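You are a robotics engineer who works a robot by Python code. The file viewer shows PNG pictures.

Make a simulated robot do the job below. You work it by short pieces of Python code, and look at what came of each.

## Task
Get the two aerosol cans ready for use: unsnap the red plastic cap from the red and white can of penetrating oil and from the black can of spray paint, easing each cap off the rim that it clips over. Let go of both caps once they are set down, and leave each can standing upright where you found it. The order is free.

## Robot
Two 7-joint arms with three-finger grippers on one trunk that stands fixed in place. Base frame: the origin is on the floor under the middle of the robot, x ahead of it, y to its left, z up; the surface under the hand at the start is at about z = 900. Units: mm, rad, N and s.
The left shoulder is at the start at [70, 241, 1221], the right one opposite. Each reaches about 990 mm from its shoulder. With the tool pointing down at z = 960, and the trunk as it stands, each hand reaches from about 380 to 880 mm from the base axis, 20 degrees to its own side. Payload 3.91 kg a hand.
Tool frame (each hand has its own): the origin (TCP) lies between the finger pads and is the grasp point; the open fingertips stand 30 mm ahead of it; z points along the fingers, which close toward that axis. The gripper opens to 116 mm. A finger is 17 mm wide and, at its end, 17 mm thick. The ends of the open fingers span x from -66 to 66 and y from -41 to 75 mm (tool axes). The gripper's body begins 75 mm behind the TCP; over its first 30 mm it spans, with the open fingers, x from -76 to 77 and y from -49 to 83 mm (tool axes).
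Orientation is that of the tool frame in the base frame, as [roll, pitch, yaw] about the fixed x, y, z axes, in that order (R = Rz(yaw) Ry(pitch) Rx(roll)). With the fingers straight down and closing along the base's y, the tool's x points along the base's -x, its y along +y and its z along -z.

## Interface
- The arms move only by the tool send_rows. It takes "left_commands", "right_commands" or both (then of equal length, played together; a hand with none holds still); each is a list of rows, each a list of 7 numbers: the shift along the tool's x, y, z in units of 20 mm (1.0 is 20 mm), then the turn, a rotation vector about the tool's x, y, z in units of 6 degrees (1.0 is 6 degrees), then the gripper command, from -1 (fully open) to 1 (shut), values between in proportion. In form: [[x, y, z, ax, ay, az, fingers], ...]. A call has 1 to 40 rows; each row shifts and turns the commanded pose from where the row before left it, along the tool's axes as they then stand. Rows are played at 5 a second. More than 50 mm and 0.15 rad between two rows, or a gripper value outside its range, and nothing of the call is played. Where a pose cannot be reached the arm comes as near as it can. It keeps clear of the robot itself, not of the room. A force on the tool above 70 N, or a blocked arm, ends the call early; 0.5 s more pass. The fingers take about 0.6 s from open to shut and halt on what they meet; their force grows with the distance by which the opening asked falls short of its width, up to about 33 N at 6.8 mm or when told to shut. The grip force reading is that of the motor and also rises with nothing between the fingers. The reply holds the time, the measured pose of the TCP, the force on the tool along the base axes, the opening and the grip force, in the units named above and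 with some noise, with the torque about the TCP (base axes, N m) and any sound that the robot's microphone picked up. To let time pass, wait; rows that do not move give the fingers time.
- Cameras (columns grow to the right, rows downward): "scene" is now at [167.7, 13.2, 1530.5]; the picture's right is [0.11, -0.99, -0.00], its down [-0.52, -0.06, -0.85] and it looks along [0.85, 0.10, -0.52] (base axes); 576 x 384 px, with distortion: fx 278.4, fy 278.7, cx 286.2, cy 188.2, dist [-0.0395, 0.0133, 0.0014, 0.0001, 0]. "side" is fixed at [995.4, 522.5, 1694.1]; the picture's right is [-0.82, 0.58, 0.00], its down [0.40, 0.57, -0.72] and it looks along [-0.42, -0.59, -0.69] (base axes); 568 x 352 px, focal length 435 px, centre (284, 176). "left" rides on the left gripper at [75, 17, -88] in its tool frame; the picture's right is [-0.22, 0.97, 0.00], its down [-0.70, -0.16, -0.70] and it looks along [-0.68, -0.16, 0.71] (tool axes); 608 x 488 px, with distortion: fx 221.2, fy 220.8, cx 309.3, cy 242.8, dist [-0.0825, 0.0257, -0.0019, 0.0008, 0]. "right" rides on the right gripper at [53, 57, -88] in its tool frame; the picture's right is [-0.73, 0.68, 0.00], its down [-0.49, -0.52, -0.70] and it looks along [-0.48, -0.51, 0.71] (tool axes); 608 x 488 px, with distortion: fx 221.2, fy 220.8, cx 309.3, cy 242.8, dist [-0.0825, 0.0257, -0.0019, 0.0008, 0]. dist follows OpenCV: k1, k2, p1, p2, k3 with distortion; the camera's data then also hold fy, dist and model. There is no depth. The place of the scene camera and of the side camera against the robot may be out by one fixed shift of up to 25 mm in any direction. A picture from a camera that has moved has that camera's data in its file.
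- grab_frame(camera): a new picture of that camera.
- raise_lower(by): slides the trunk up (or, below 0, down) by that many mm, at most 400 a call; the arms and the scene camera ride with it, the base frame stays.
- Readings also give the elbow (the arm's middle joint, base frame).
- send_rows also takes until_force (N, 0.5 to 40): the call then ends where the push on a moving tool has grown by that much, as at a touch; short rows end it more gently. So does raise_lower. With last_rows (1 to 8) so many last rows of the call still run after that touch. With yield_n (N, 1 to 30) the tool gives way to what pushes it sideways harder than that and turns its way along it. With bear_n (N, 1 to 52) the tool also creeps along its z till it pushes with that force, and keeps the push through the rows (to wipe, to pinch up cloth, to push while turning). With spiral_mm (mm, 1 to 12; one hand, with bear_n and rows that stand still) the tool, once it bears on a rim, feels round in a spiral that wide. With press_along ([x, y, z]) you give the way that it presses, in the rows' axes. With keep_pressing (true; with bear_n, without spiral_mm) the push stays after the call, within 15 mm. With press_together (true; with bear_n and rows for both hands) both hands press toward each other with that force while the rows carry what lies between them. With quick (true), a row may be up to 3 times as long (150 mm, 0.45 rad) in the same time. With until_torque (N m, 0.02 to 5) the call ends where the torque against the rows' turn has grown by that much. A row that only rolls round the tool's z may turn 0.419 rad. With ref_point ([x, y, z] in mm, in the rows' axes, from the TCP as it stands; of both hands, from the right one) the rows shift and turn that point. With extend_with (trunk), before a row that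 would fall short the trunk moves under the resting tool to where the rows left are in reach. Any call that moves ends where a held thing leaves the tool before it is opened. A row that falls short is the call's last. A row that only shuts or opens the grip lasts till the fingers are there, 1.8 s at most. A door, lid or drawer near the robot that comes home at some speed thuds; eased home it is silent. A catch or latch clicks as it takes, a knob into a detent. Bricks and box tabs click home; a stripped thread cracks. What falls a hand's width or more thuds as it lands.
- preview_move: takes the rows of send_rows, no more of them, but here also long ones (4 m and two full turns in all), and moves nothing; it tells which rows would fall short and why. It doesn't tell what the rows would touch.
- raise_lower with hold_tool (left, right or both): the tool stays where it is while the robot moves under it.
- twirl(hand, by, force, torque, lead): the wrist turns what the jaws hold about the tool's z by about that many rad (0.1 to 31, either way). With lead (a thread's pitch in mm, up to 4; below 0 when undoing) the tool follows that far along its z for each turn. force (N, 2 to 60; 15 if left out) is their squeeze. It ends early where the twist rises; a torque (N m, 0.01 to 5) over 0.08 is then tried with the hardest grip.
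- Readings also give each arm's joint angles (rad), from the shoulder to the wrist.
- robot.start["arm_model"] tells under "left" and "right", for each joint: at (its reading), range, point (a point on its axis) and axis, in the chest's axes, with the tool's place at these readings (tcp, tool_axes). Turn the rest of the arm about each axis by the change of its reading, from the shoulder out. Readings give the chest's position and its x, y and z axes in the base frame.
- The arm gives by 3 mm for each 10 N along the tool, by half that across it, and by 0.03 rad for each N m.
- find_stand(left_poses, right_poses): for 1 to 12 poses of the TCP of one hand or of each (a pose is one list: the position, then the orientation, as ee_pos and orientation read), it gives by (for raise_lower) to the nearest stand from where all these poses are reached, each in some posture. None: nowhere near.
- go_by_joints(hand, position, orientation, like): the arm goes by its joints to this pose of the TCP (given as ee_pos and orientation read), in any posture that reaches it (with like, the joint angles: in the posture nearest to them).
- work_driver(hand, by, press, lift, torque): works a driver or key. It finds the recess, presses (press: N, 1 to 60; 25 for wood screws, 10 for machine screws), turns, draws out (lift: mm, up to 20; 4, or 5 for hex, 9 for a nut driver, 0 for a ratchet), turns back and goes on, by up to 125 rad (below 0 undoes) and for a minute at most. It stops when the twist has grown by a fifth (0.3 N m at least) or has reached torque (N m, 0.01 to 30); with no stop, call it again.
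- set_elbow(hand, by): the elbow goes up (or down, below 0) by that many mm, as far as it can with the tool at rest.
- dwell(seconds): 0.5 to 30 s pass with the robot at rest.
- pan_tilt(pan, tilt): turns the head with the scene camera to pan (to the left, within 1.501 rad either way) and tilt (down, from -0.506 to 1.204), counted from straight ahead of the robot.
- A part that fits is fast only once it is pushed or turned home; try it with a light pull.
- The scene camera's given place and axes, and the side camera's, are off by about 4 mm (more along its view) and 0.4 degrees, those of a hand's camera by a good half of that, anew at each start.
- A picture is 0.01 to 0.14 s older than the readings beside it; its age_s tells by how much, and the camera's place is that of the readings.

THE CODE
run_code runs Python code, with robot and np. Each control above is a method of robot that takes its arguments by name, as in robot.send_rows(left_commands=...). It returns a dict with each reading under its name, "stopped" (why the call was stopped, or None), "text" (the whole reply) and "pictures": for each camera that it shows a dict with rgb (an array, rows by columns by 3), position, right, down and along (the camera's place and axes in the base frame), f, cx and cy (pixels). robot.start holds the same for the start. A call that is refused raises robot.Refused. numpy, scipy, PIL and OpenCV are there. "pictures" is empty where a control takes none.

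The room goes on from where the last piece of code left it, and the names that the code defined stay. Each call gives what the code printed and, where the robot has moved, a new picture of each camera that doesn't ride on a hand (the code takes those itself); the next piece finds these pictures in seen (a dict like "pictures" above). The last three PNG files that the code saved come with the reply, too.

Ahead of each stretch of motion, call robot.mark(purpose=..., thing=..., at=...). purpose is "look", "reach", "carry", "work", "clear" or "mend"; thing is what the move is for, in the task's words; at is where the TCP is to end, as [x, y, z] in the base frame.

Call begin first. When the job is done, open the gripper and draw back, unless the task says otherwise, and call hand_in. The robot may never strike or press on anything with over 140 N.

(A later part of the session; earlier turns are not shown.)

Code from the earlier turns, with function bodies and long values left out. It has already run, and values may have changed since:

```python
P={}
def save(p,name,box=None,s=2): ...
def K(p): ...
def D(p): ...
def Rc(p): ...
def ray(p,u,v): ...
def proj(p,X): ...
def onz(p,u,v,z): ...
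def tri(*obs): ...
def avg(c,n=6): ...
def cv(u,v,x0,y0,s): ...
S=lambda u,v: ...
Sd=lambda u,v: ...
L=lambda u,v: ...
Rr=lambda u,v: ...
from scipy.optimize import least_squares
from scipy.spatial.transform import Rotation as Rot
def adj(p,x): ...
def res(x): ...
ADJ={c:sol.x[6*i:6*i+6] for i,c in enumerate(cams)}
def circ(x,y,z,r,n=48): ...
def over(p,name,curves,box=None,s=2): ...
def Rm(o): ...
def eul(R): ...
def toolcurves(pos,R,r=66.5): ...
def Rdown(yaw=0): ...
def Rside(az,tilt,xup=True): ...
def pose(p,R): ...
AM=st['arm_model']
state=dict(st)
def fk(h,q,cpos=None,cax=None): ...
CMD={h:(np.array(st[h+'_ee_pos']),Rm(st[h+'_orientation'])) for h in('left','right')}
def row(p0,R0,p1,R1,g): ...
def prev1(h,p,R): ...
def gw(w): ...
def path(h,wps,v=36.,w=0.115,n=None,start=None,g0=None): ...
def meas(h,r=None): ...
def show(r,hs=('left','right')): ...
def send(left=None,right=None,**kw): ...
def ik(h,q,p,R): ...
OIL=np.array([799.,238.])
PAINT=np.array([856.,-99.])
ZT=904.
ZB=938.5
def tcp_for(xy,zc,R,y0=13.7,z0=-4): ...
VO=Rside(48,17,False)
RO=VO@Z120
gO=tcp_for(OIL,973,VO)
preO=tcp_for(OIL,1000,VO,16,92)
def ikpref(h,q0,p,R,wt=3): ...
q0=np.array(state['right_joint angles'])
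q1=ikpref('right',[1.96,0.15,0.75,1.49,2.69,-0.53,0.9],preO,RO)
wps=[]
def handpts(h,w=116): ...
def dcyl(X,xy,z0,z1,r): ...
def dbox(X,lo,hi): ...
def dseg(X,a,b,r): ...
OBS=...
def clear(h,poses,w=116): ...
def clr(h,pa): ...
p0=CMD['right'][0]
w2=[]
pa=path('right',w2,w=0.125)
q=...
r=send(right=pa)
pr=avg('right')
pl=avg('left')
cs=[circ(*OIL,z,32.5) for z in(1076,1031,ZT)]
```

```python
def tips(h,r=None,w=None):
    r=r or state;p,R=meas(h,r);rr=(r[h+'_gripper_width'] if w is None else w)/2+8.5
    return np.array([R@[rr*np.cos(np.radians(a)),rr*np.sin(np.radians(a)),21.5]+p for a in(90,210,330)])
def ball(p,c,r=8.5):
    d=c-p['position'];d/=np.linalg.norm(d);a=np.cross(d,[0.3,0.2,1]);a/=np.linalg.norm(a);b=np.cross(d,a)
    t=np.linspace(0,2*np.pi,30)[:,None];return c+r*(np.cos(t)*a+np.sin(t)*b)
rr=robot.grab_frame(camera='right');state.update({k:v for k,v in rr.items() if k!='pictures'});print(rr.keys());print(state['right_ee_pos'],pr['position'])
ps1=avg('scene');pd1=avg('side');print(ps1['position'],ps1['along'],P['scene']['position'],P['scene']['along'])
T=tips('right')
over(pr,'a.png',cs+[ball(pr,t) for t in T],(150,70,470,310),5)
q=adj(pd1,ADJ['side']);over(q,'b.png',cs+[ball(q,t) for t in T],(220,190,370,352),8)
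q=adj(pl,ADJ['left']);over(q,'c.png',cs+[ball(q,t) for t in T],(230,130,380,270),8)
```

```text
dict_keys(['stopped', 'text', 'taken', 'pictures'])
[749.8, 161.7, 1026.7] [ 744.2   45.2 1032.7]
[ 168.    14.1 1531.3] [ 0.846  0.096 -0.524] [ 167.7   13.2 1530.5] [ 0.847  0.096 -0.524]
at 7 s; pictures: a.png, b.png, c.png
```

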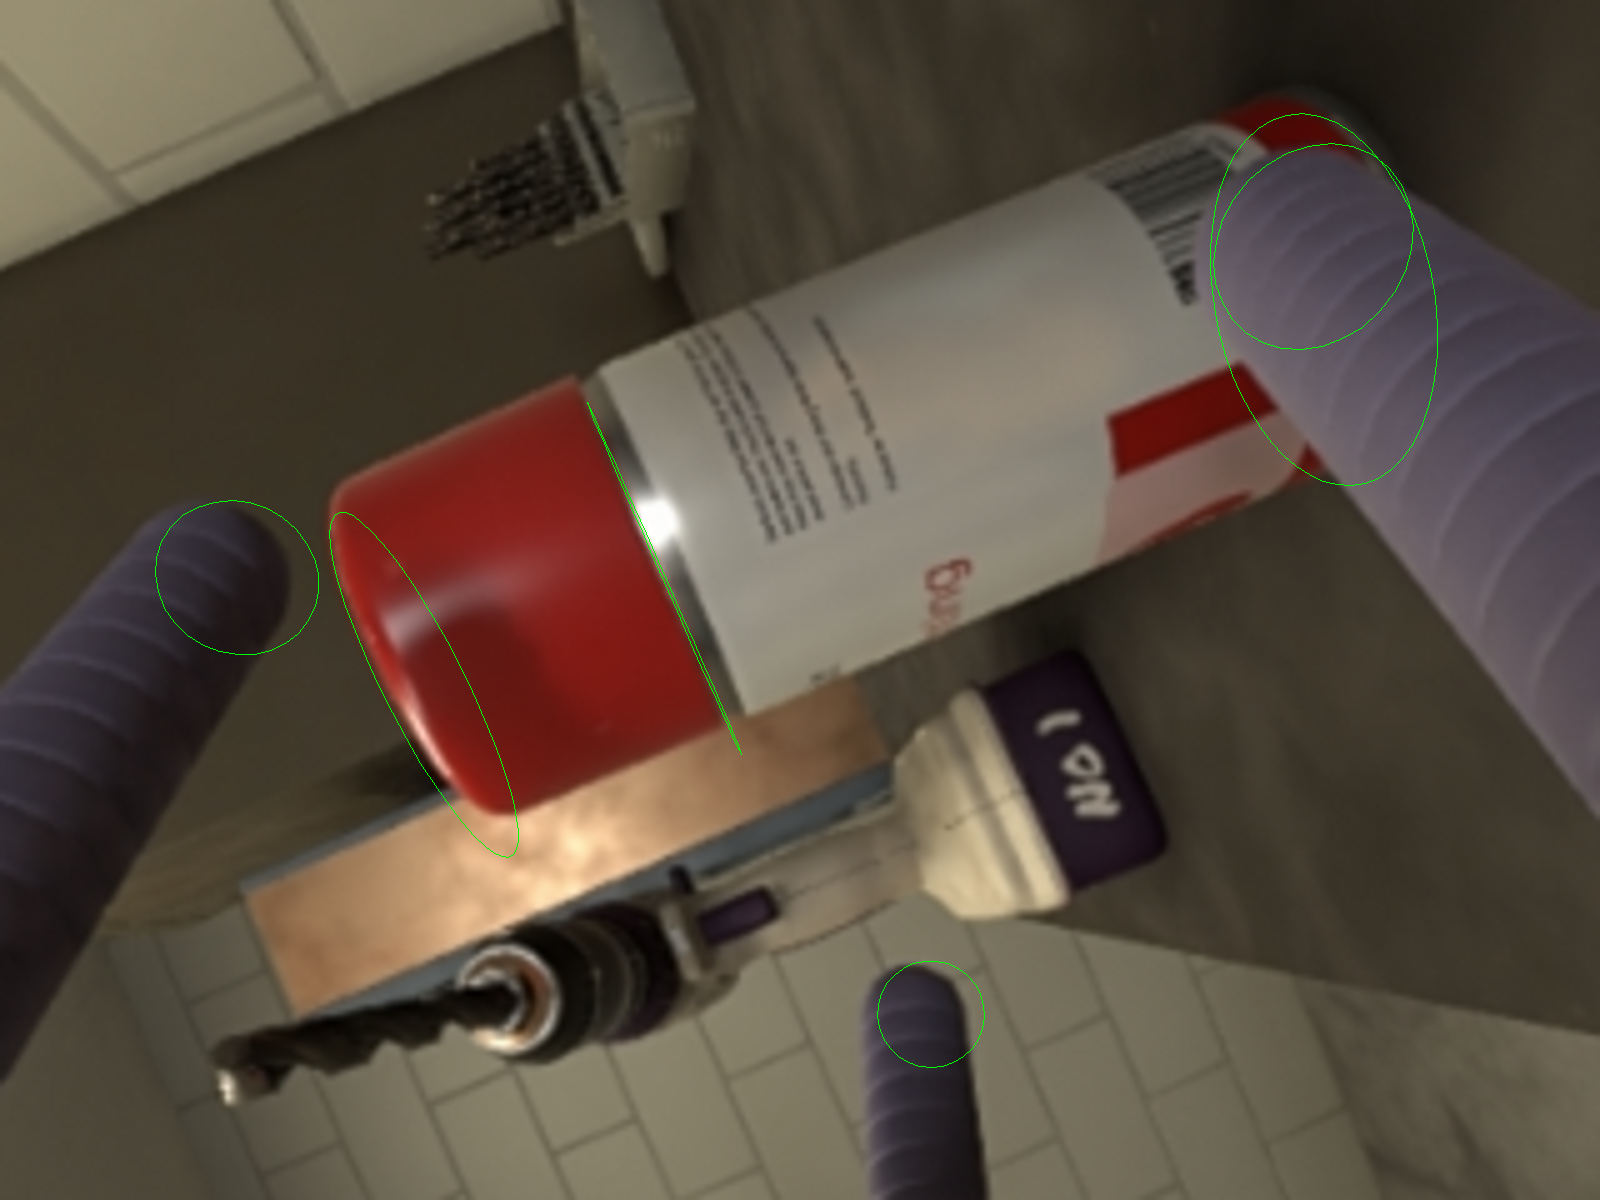

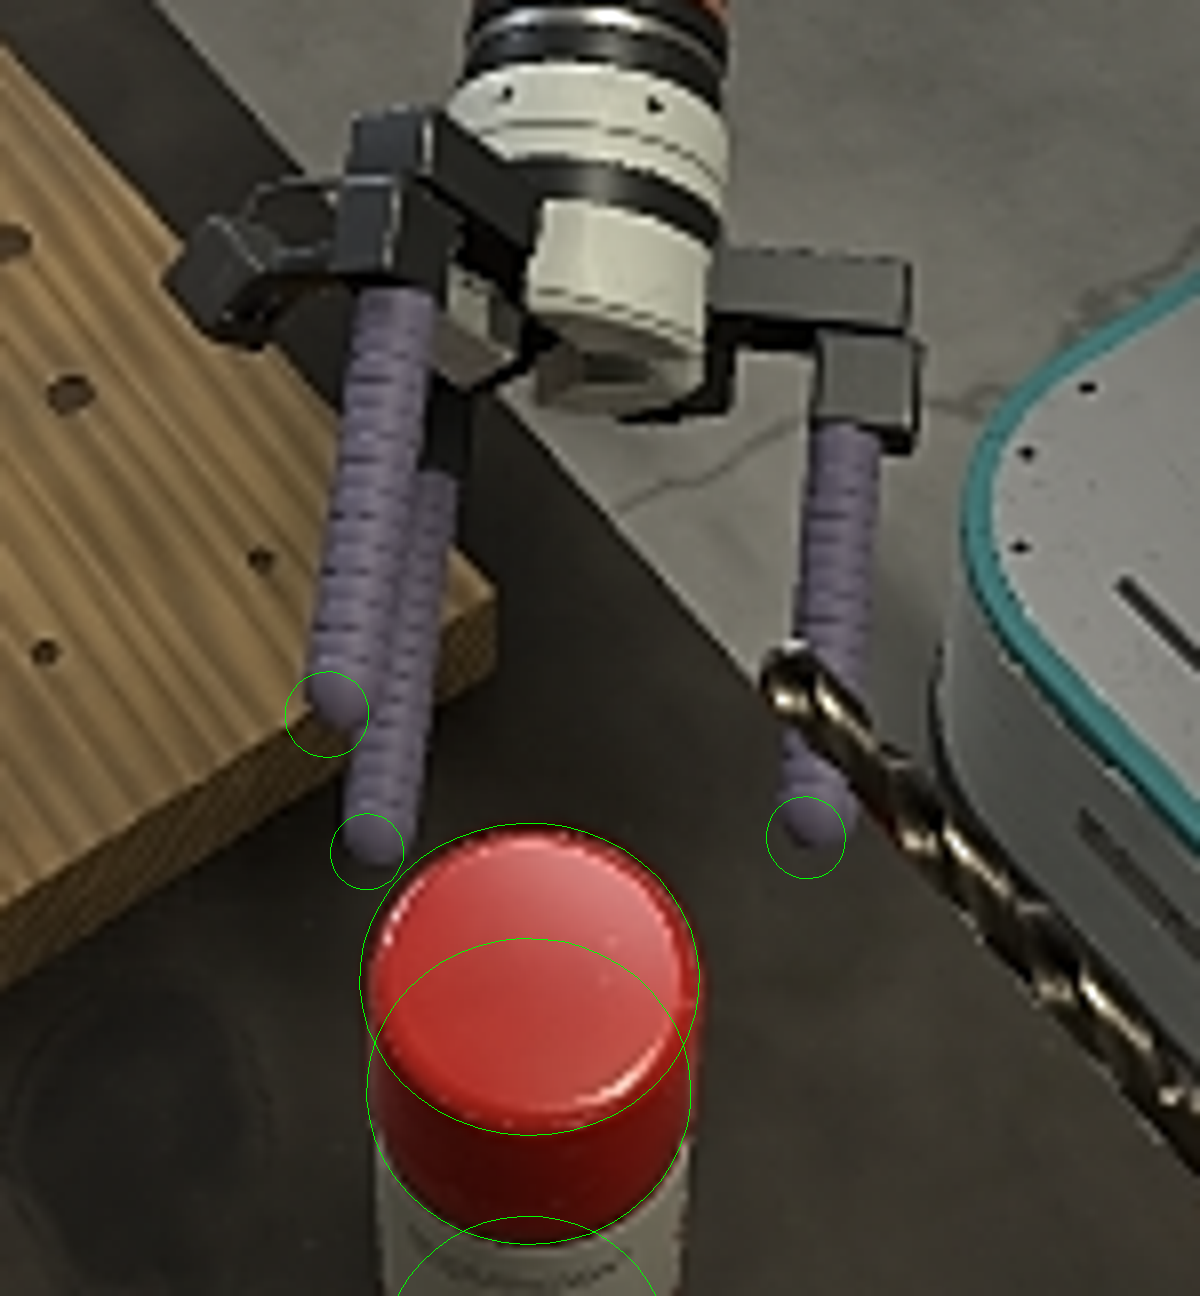

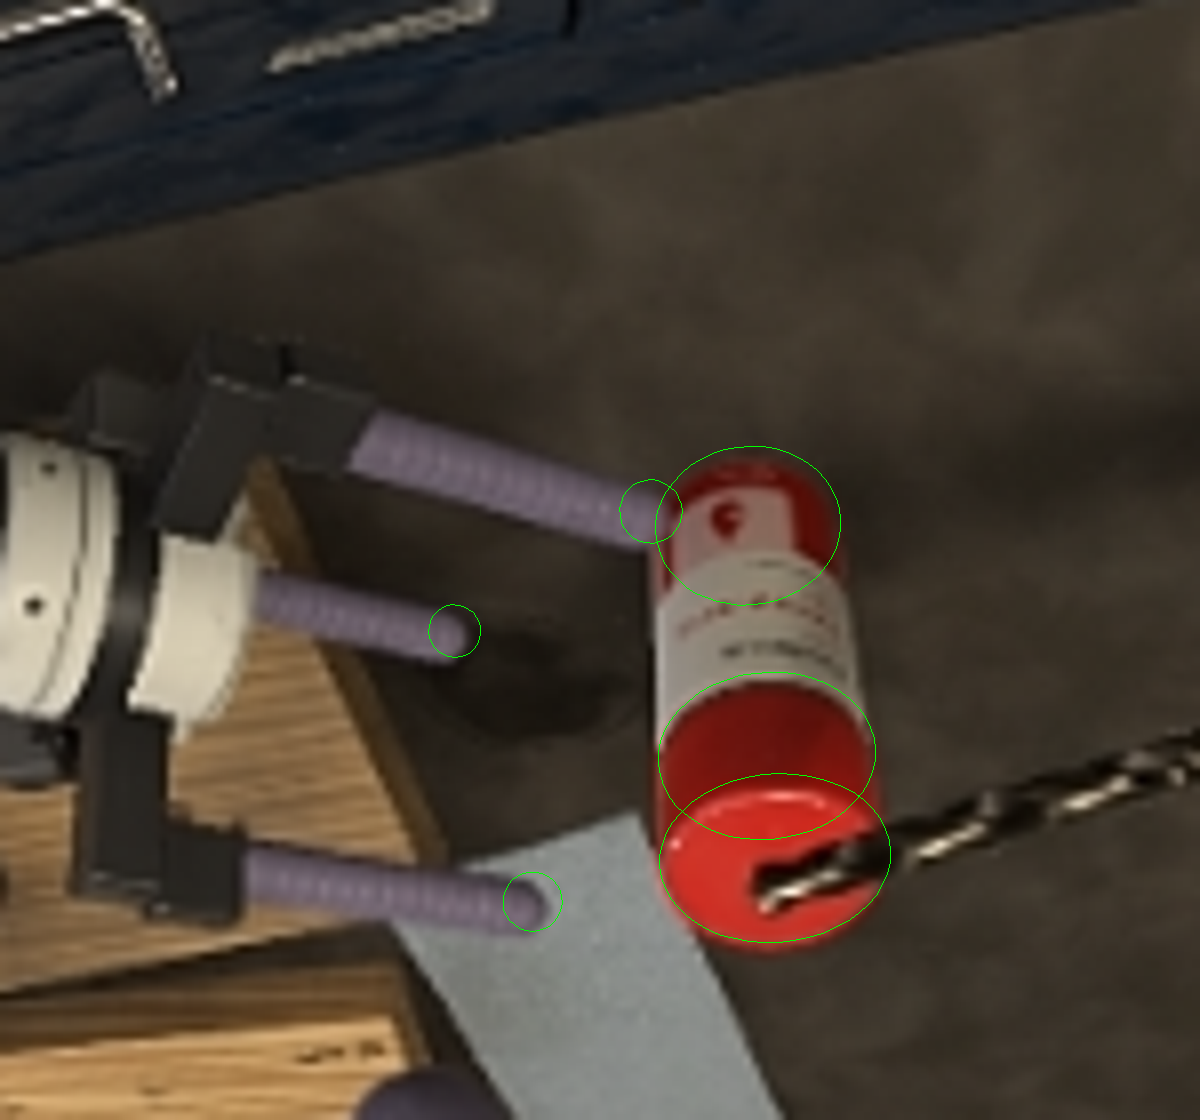

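```python
A_=lambda u,v:cv(u,v,150,70,5);B_=lambda u,v:cv(u,v,220,190,8);C_=lambda u,v:cv(u,v,230,130,8)
def ray_seg(o,d,a,b):
    t=np.linspace(0,1,2)
    u=b-a;M=np.eye(3)-np.outer(d,d);x=M@(a-o);y=M@u;t=np.clip(-(x@y)/(y@y),0,1);return np.linalg.norm(x+t*y)
pH,RH=meas('right')
def fseg(i,zt,rr,p=pH,R=RH):
    a=np.radians((90,210,330)[i]);return R@[rr*np.cos(a),rr*np.sin(a),zt]+p,R@[rr*np.cos(a),rr*np.sin(a),-60]+p
fs={2:[(140,530),(282,620),(205,501),(290,575),(262,518)],0:[(1203,260),(1230,185),(1310,150),(1370,163),(1243,360)],1:[(865,1020),(880,980),(912,964),(945,978),(965,1020)]}
def res2(x):
    a=adj(pr,x[0:6]);b=adj(adj(pd1,ADJ['side']),x[6:12]);c=adj(adj(pl,ADJ['left']),x[12:18]);zt,fr,rr,cx,cy,Rr_,zb,zc=x[18:]
    r=list(x[0:3]/2.5)+list(x[3:6]/.004)+list(x[6:9]/4)+list(x[9:12]/.002)+list(x[12:15]/3)+list(x[15:18]/.002)+[(rr-66.5)/.7,(zt-21.5)/4]
    for i,l in fs.items():
        for uv in l: r.append((ray_seg(*ray(a,*A_(*uv)),*fseg(i,zt,rr))-fr)/.3)
    for cam,f,i,uv in((b,B_,2,(345,688)),(b,B_,0,(381,830)),(b,B_,1,(816,810)),(c,C_,2,(517,906)),(c,C_,0,(440,636))):
        r+=list((proj(cam,fseg(i,zt,rr)[0])[0]-f(*uv))/.4)
    ax=(np.array([cx,cy,800.]),np.array([cx,cy,1200.]))
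    for cam,f,l,s in((a,A_,[(603,365),(900,245),(1200,123),(745,713),(1000,608),(1280,487)],.4),(b,B_,[(376,1150),(692,1150),(385,1290),(681,1290)],.7),(c,C_,[(648,540),(655,700),(845,530),(868,715)],1)):
        for uv in l: r.append((ray_seg(*ray(cam,*f(*uv)),*ax)-Rr_)/s)
    for cam,uv,z in((a,A_(1335,95),zb),(a,A_(1385,145),zb),(c,C_(750,455),zb),(a,A_(645,545),zc),(b,B_(530,1240),zc),(c,C_(770,681),zc)):
        r.append((np.linalg.norm(proj(cam,circ(cx,cy,z,Rr_-.5,1500))-uv,axis=1).min())/.6)
    return np.array(r)
s2=least_squares(res2,np.r_[np.zeros(18),19,8.5,66.5,803,238,32.5,903,1031],x_scale='jac');print(s2.cost,s2.x[:18].reshape(3,6),s2.x[18:])
print('can in virtual tool frame',VO.T@(np.r_[s2.x[21:23],1000]-pH))
```

```text
20.27452330755944 [[-2.096 -0.801 -1.332 -0.002 -0.005  0.004]
 [ 3.79   0.865  0.065 -0.    -0.001 -0.   ]
 [ 0.471  1.784 -2.125  0.001  0.    -0.   ]] [  18.478    8.157   66.257  802.229  239.202   32.199  898.789 1030.067]
can in virtual tool frame [-1.563 12.896 96.434]
at 7 s; pictures: none, as the robot has not moved
```

```python
OIL=np.array([802.2,239.2]);ZT=900.5;ZB=937.
off=np.array([1.5,0,0])
gO=tcp_for(OIL,970.5,VO,13.9,-7)+off
pa=path('right',[(tcp_for(OIL,992,VO,16,40)+off,None,-1),(tcp_for(OIL,982,VO,15,4)+off,None,gw(106)),(tcp_for(OIL,976,VO,14.3,-5)+off,None,gw(100)),(gO,None,gw(100))],v=14)
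print(len(pa[0]),clr('right',pa),robot.preview_move(right_commands=pa[0])['text'])
r=send(right=pa);print(r['right_joint angles'])
pr=avg('right');pd1=avg('side');pl=avg('left')
cs=[circ(*OIL,z,32.3) for z in(1076,1030.5,ZT)]
over(pr,'a.png',cs,None,2)
save(pd1,'b.png',(200,190,390,352),6)
save(pl,'c.png',(230,130,380,290),6)
```

```text
11 {'oil': 2.1, 'paint': 114.0, 'bench': 4.5, 'board': 14.6, 'bit': 98.4, 'drill': 102.0} every row is in reach
t 9.7 stopped None []
  left [ 535.1  258.6 1348.9] err [-0.1  0.6 -1.1] [-0.1 -0.   0. ] F [0.0, -0.8, -0.2] M [0.04, 0.02, 0.03] w 116.3 gf 0.0
  right [817.1 235.9 969.6] err [-1.4  1.   1.1] [0.2 0.2 0.1] F [-0.6, 0.3, -0.2] M [-0.03, -0.03, 0.0] w 100.1 gf 0.1
[1.391, 0.028, 1.354, 0.984, 0.019, 0.155, 2.534]
at 10 s; pictures: scene, side, a.png, b.png, c.png
```

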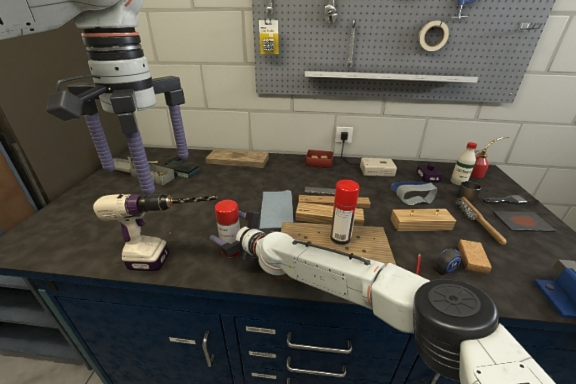

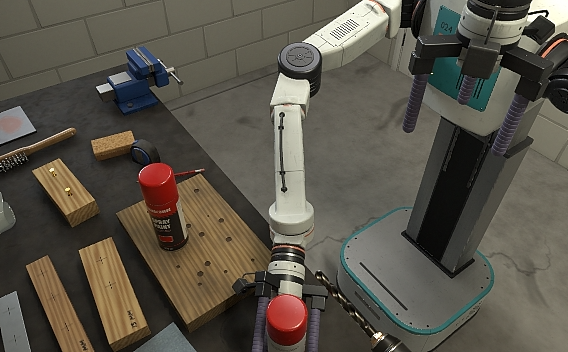

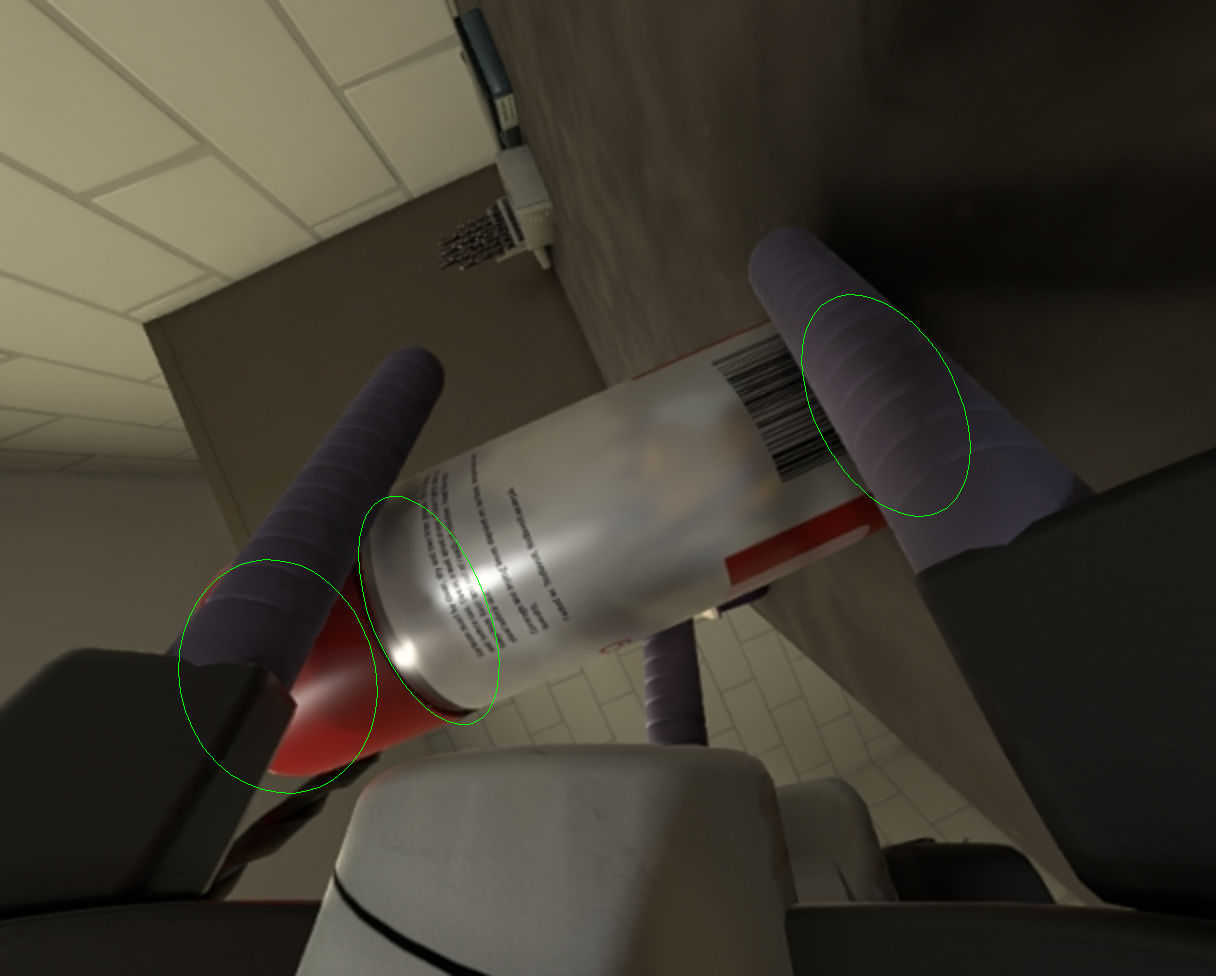

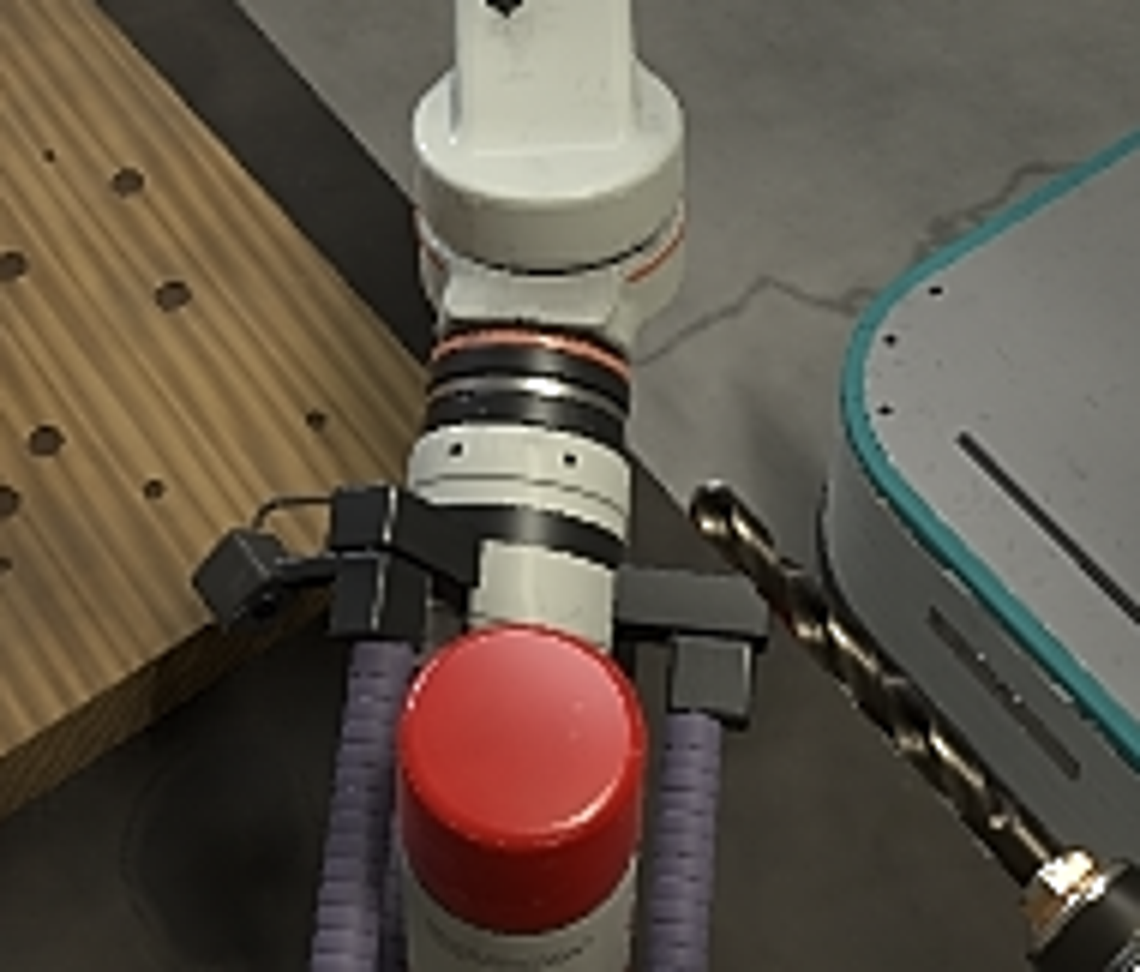

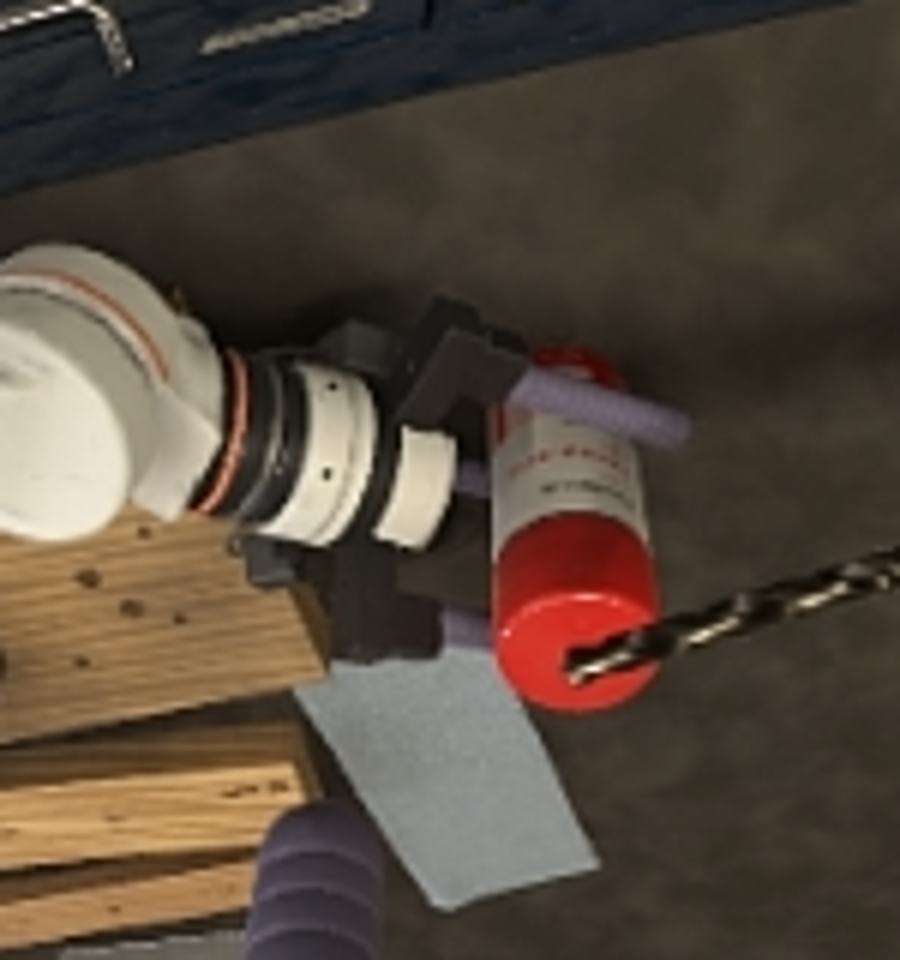

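```python
def grip(h,gs):
    return [[0,0,0,0,0,0,float(g)] for g in gs],[CMD[h]]*len(gs)
r=send(right=grip('right',[gw(93),gw(80),gw(70)]))
pr=avg('right');pd1=avg('side')
over(pr,'a.png',cs,None,2)
save(pd1,'b.png',(200,190,390,352),6)
```

```text
t 11.5 stopped None []
  left [ 535.4  258.9 1348.8] err [ 0.2  0.9 -1.2] [-0.1  0.1  0. ] F [0.0, -0.6, -0.1] M [-0.01, -0.01, 0.04] w 116.3 gf 0.0
  right [816.8 236.2 969.2] err [-1.7  1.3  0.7] [-0.  -0.   0.2] F [-0.4, 0.9, -0.4] M [0.0, -0.03, 0.0] w 92.5 gf 30.7
at 12 s; pictures: scene, side, a.png, b.png
```

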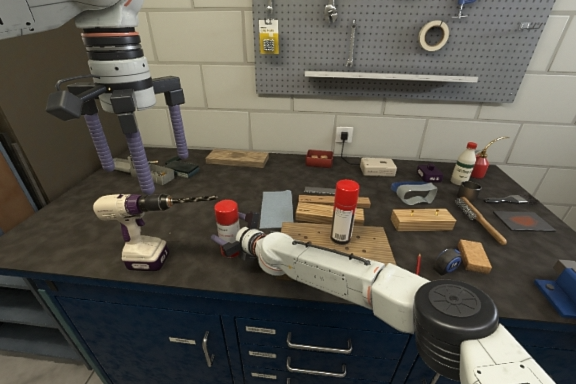

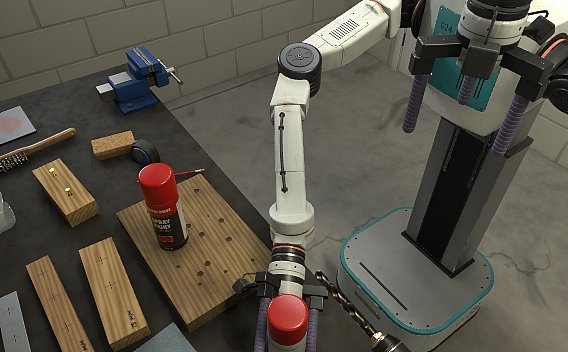

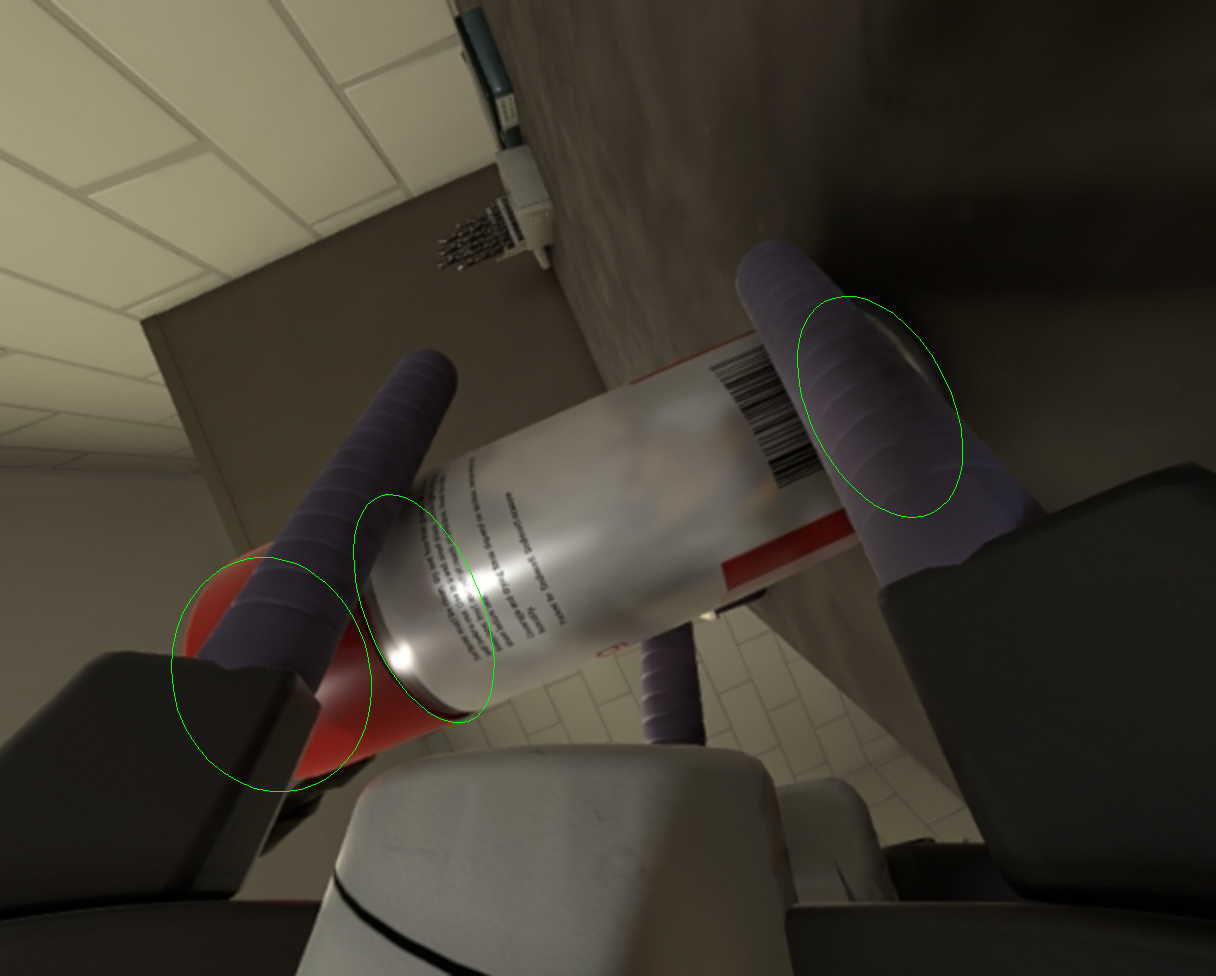

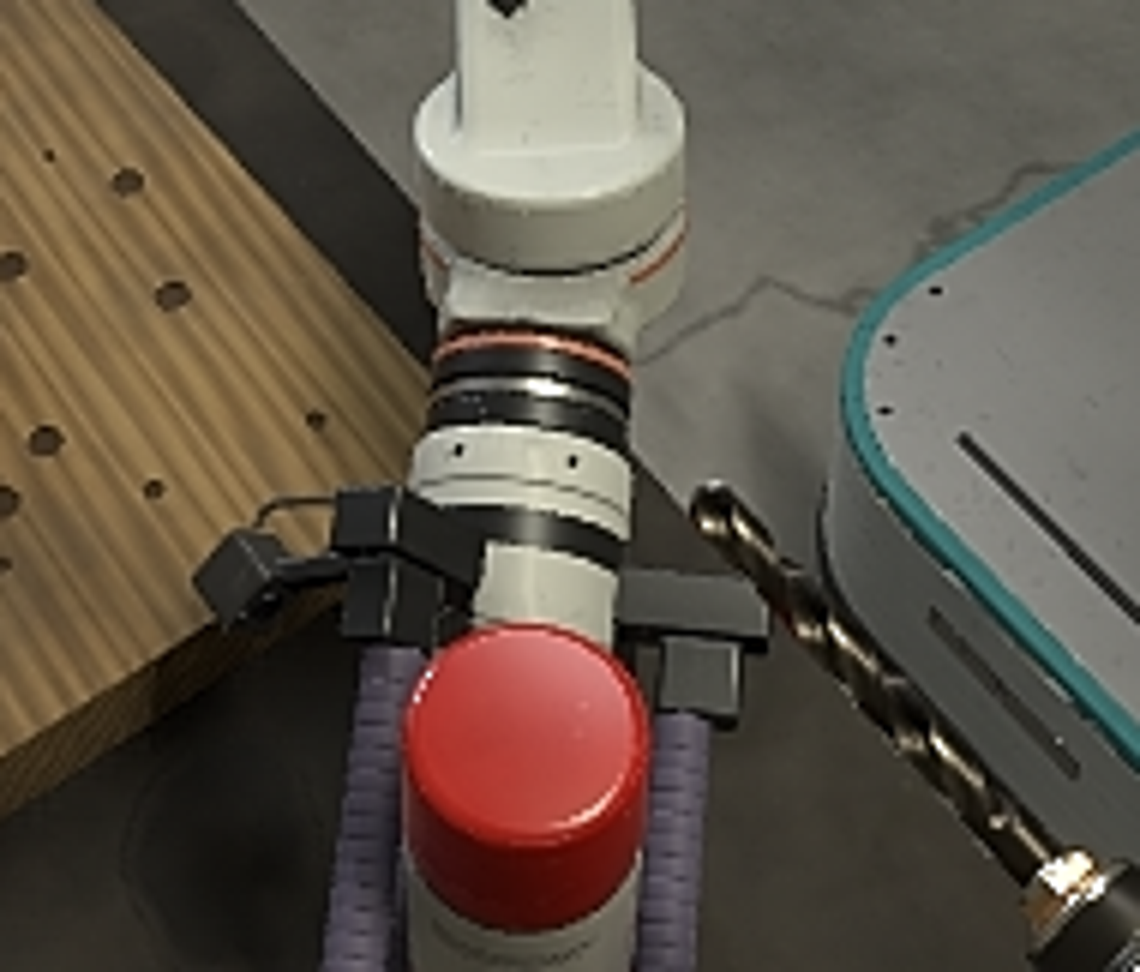

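```python
def handpts(h,w=116):
    r=w/2+8.5;S_=[]
    for a in(90,210,330):
        c,s=np.cos(np.radians(a)),np.sin(np.radians(a))
        for z in np.arange(20,-60,-4): S_.append([r*c,r*s,z,8.7])
        for z in(-73,): S_.append([(r+3)*c,(r+3)*s,z,17])
        for rr in np.arange(32,75,10): S_.append([rr*c,rr*s,-95,17])
    for z in np.arange(-95,-180,-15): S_.append([0,0,z,38])
    S_+= [[0,0,-200,55],[0,0,-240,70]]
    a=np.radians(13 if h=='left' else 47);S_.append([88*np.cos(a),88*np.sin(a),-98,23])
    return np.array(S_)
def hh(pl_,wl,pr_,wr):
    A=handpts('left',wl);B=handpts('right',wr);X=A[:,:3]@pl_[1].T+pl_[0];Y=B[:,:3]@pr_[1].T+pr_[0]
    return round(float((np.linalg.norm(X[:,None]-Y[None],axis=2)-A[:,3:4]-B[:,3][None]).min()),1)
OIL0=OIL+[-0.8,0.7];gO_meas=meas('right')
capO_rel=gO_meas[1].T@(np.r_[OIL0,1030.5]-gO_meas[0])
dO=np.array([765-OIL0[0],140-OIL0[1],45])
pa=path('right',[(gO+[-2,-4,18],None,None),(gO+[dO[0]*.4,dO[1]*.4,40],None,None),(gO+dO,None,None)],v=20)
RL=Rdown(0)
pb=path('left',[([735,150,1255],RL,gw(100)),([765,140,1175],RL,gw(92))])
print(len(pa[0]),clr('right',pa),robot.preview_move(right_commands=pa[0])['text'])
print(len(pb[0]),clr('left',pb),robot.preview_move(left_commands=pb[0])['text'])
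print([hh((np.array([765,140,1030.5+45+32]),Rdown(y)),86,(gO+dO,RO),92.5) for y in(-20,-10,0,10,20)])
robot.mark(purpose='carry',thing='red and white can of penetrating oil',at=[float(a) for a in gO+dO])
r=send(right=pa)
if not r['stopped']:
    robot.mark(purpose='reach',thing='red plastic cap of the penetrating oil',at=[765.,140.,1108.])
    r=send(left=pb);print(r['left_joint angles'],r['right_joint angles'])
pr=avg('right');pd1=avg('side');pl=avg('left')
p,R=meas('right');capb=p+R@capO_rel;print(capb)
cs=[circ(*capb[:2],capb[2]+z,32.3) for z in(45.5,0,-130)]
over(pl,'a.png',cs+[ball(pl,t) for t in tips('left')],None,2.5)
over(pr,'b.png',cs,None,2)
```

```text
9 {'oil': -24.7, 'paint': 73.9, 'bench': 22.9, 'board': 19.7, 'bit': 97.9, 'drill': 113.6} every row is in reach
12 {'oil': 74.4, 'paint': 176.2, 'bench': 245.8, 'board': 210.4, 'bit': 39.1, 'drill': 152.3} every row is in reach
[3.1, 5.7, 7.9, 9.8, 11.2]
t 14.5 stopped None []
  left [ 535.4  258.7 1348.8] err [ 0.2  0.7 -1.2] [-0.1  0.1  0. ] F [0.0, 0.0, -0.9] M [0.02, 0.01, 0.01] w 116.3 gf 0.0
  right [ 779.9  134.1 1013.6] err [-2.2 -0.9  0.1] [-0.1 -0.1  0.2] F [-0.2, 0.3, -3.6] M [-0.02, -0.05, 0.04] w 92.5 gf 31.1
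t 17.9 stopped None []
  left [ 764.5  139.1 1177.6] err [-0.5 -0.9  2.6] [-0.3  0.1 -0.1] F [0.4, 0.1, 0.4] M [0.03, 0.01, 0.04] w 92.1 gf 0.1
  right [ 779.   134.6 1015. ] err [-3.1 -0.4  1.5] [-0.  -0.   0.2] F [0.4, -0.5, -3.2] M [0.0, -0.07, 0.01] w 92.5 gf 30.8
[2.094, 0.216, 0.932, 0.86, -0.253, -1.892, 1.077] [1.51, 0.361, 1.318, 1.433, -0.005, 0.271, 2.529]
[ 763.6  138.3 1076.3]
at 18 s; pictures: scene, side, a.png, b.png
```

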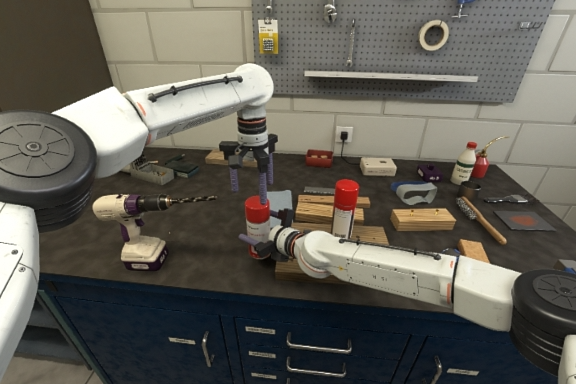

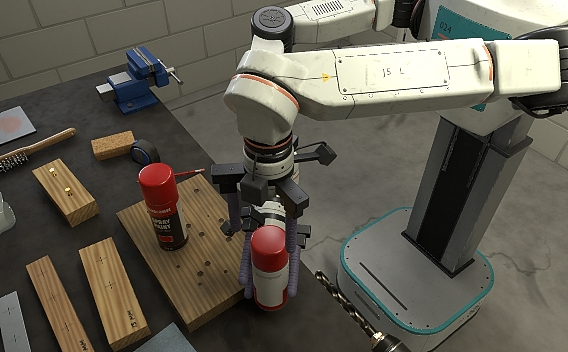

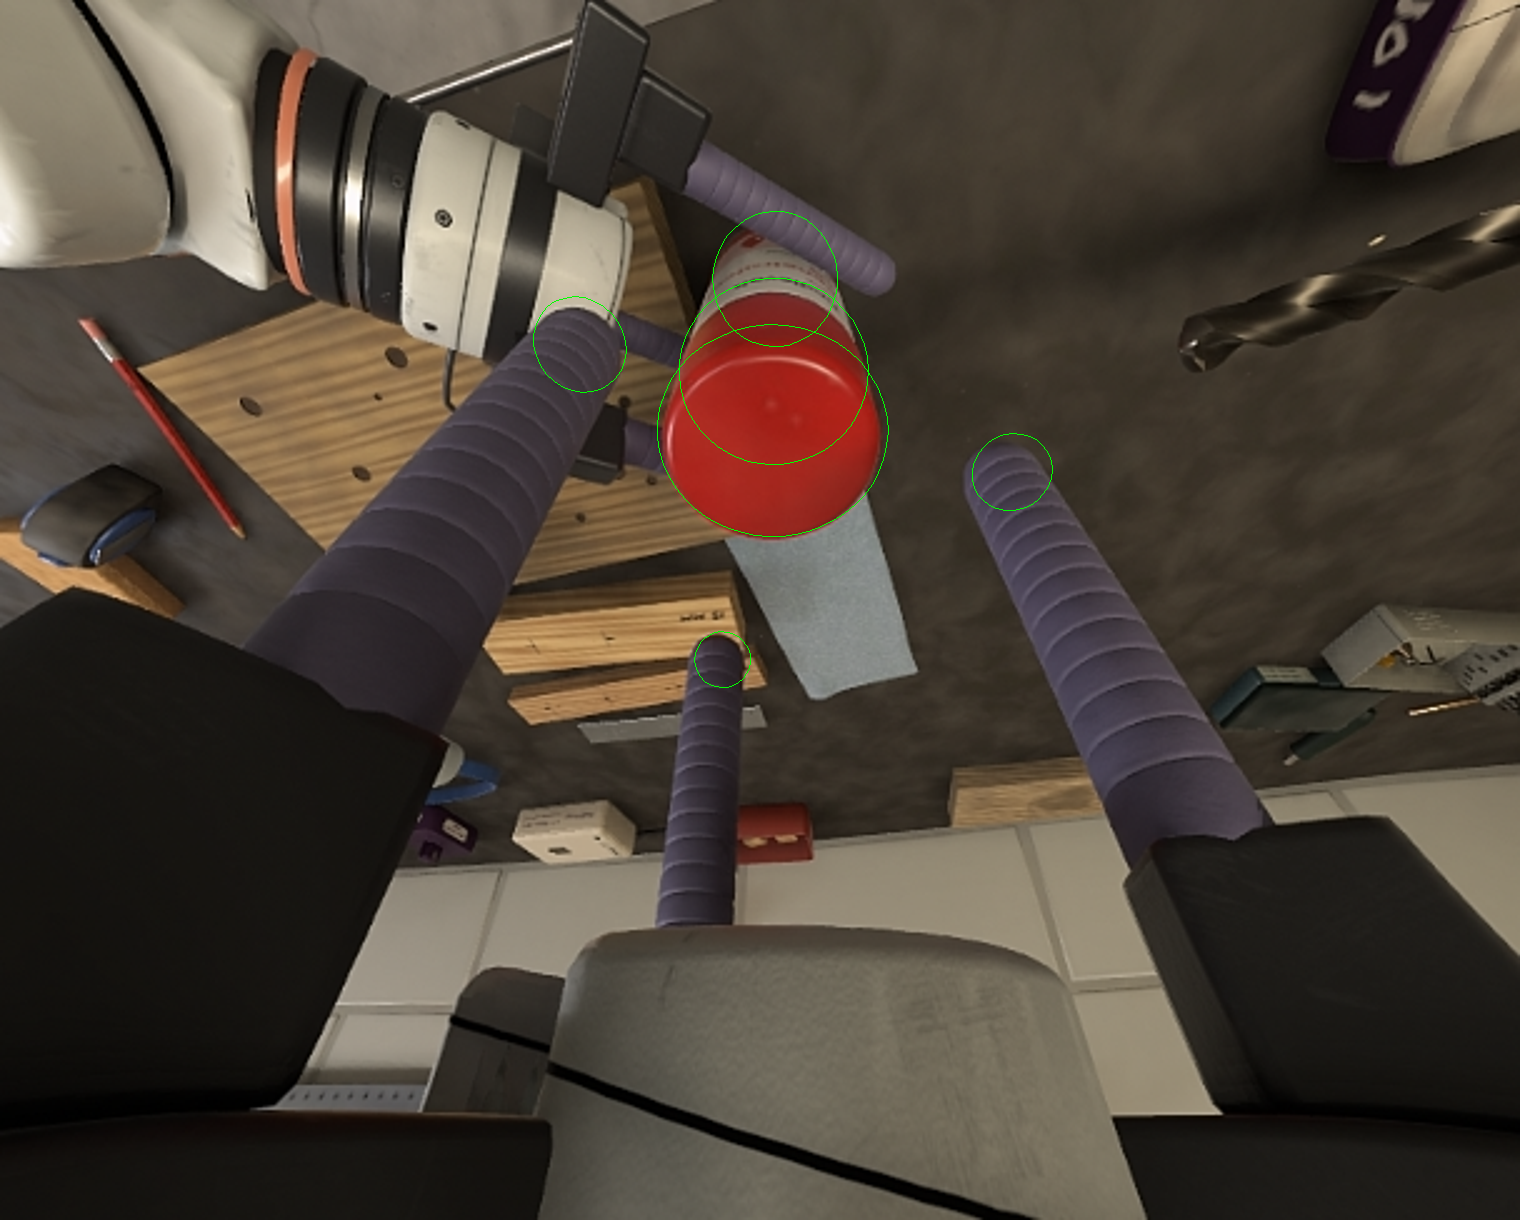

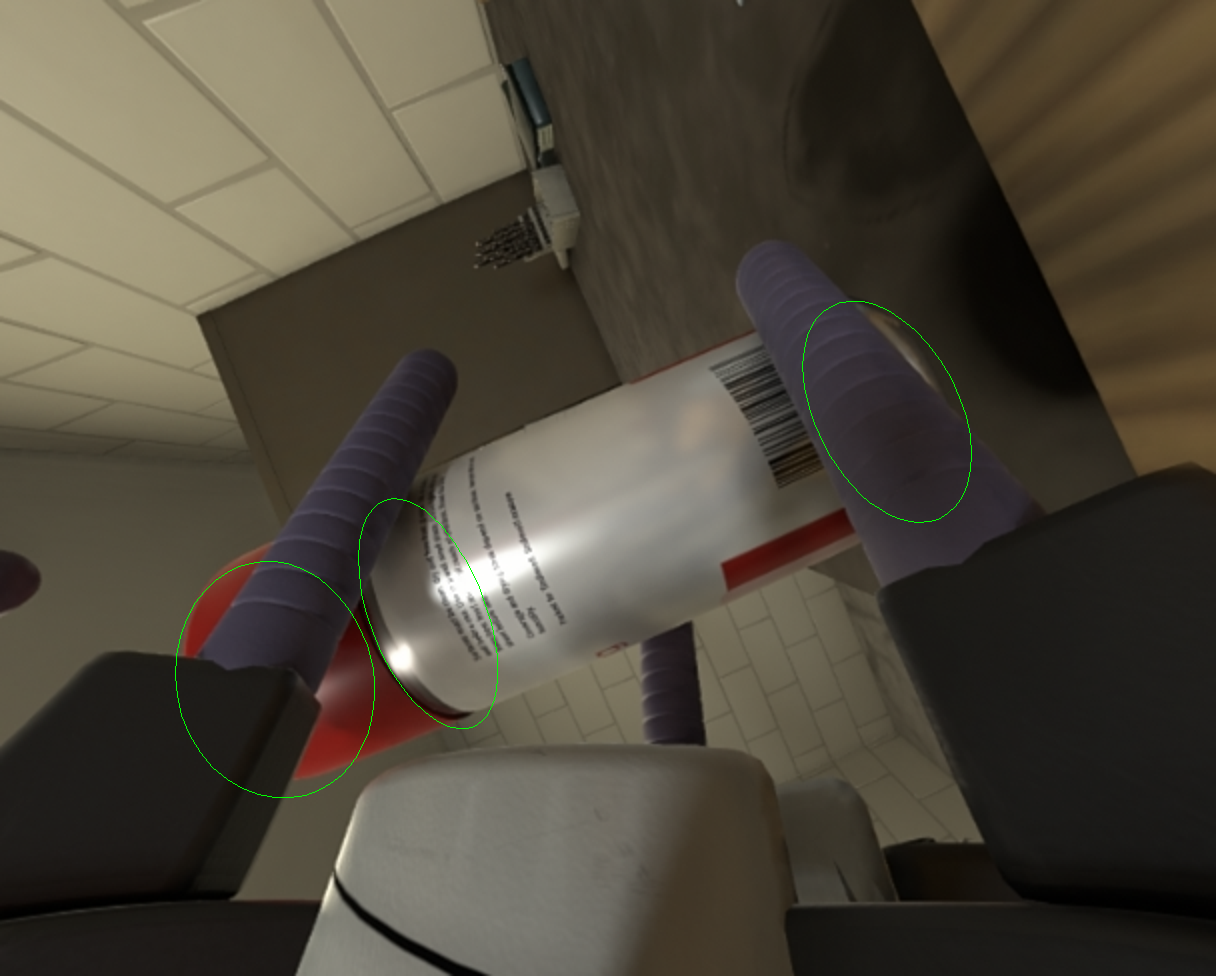

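```python
E=lambda u,v:cv(u,v,0,0,2.5)
pL_,RL_=meas('left');rrL=state['left_gripper_width']/2+8.3
fsL={0:[(963,483),(975,455),(1003,443),(1030,450),(1045,472)],2:[(535,328),(555,311),(585,307),(612,320),(625,352)],1:[(690,660),(699,640),(717,633),(736,640),(745,662)]}
def res3(x):
    a=adj(pl,x[:6]);cx,cy,zc=x[6:9]
    r=list(x[:3]/2.5)+list(x[3:6]/.004)+[(zc-capb[2])/2]
    for i,l in fsL.items():
        for uv in l: r.append((ray_seg(*ray(a,*E(*uv)),*fseg(i,18.5,rrL,pL_,RL_))-8.2)/.3)
    for uv in[(775,292),(730,303),(820,304)]: r.append(np.linalg.norm(proj(a,circ(cx,cy,zc,32.3,1500))-E(*uv),axis=1).min()/.6)
    for uv in[(772,539),(700,508),(845,507),(663,440),(881,440)]: r.append(np.linalg.norm(proj(a,circ(cx,cy,zc+42,x[9],1500))-E(*uv),axis=1).min()/.6)
    return np.array(r)
s3=least_squares(res3,np.r_[np.zeros(6),capb,31.5],x_scale='jac');print(s3.cost,s3.x,pL_)
ps1=avg('scene');save(ps1,'a.png',(210,130,330,270),7);save(pd1,'b.png',(200,150,340,320),6)
```

```text
12.702103808493892 [  -1.402    1.075    4.223   -0.002    0.001    0.009  766.85   138.398 1077.041   32.153] [ 764.5  139.1 1177.6]
at 18 s; pictures: a.png, b.png
```

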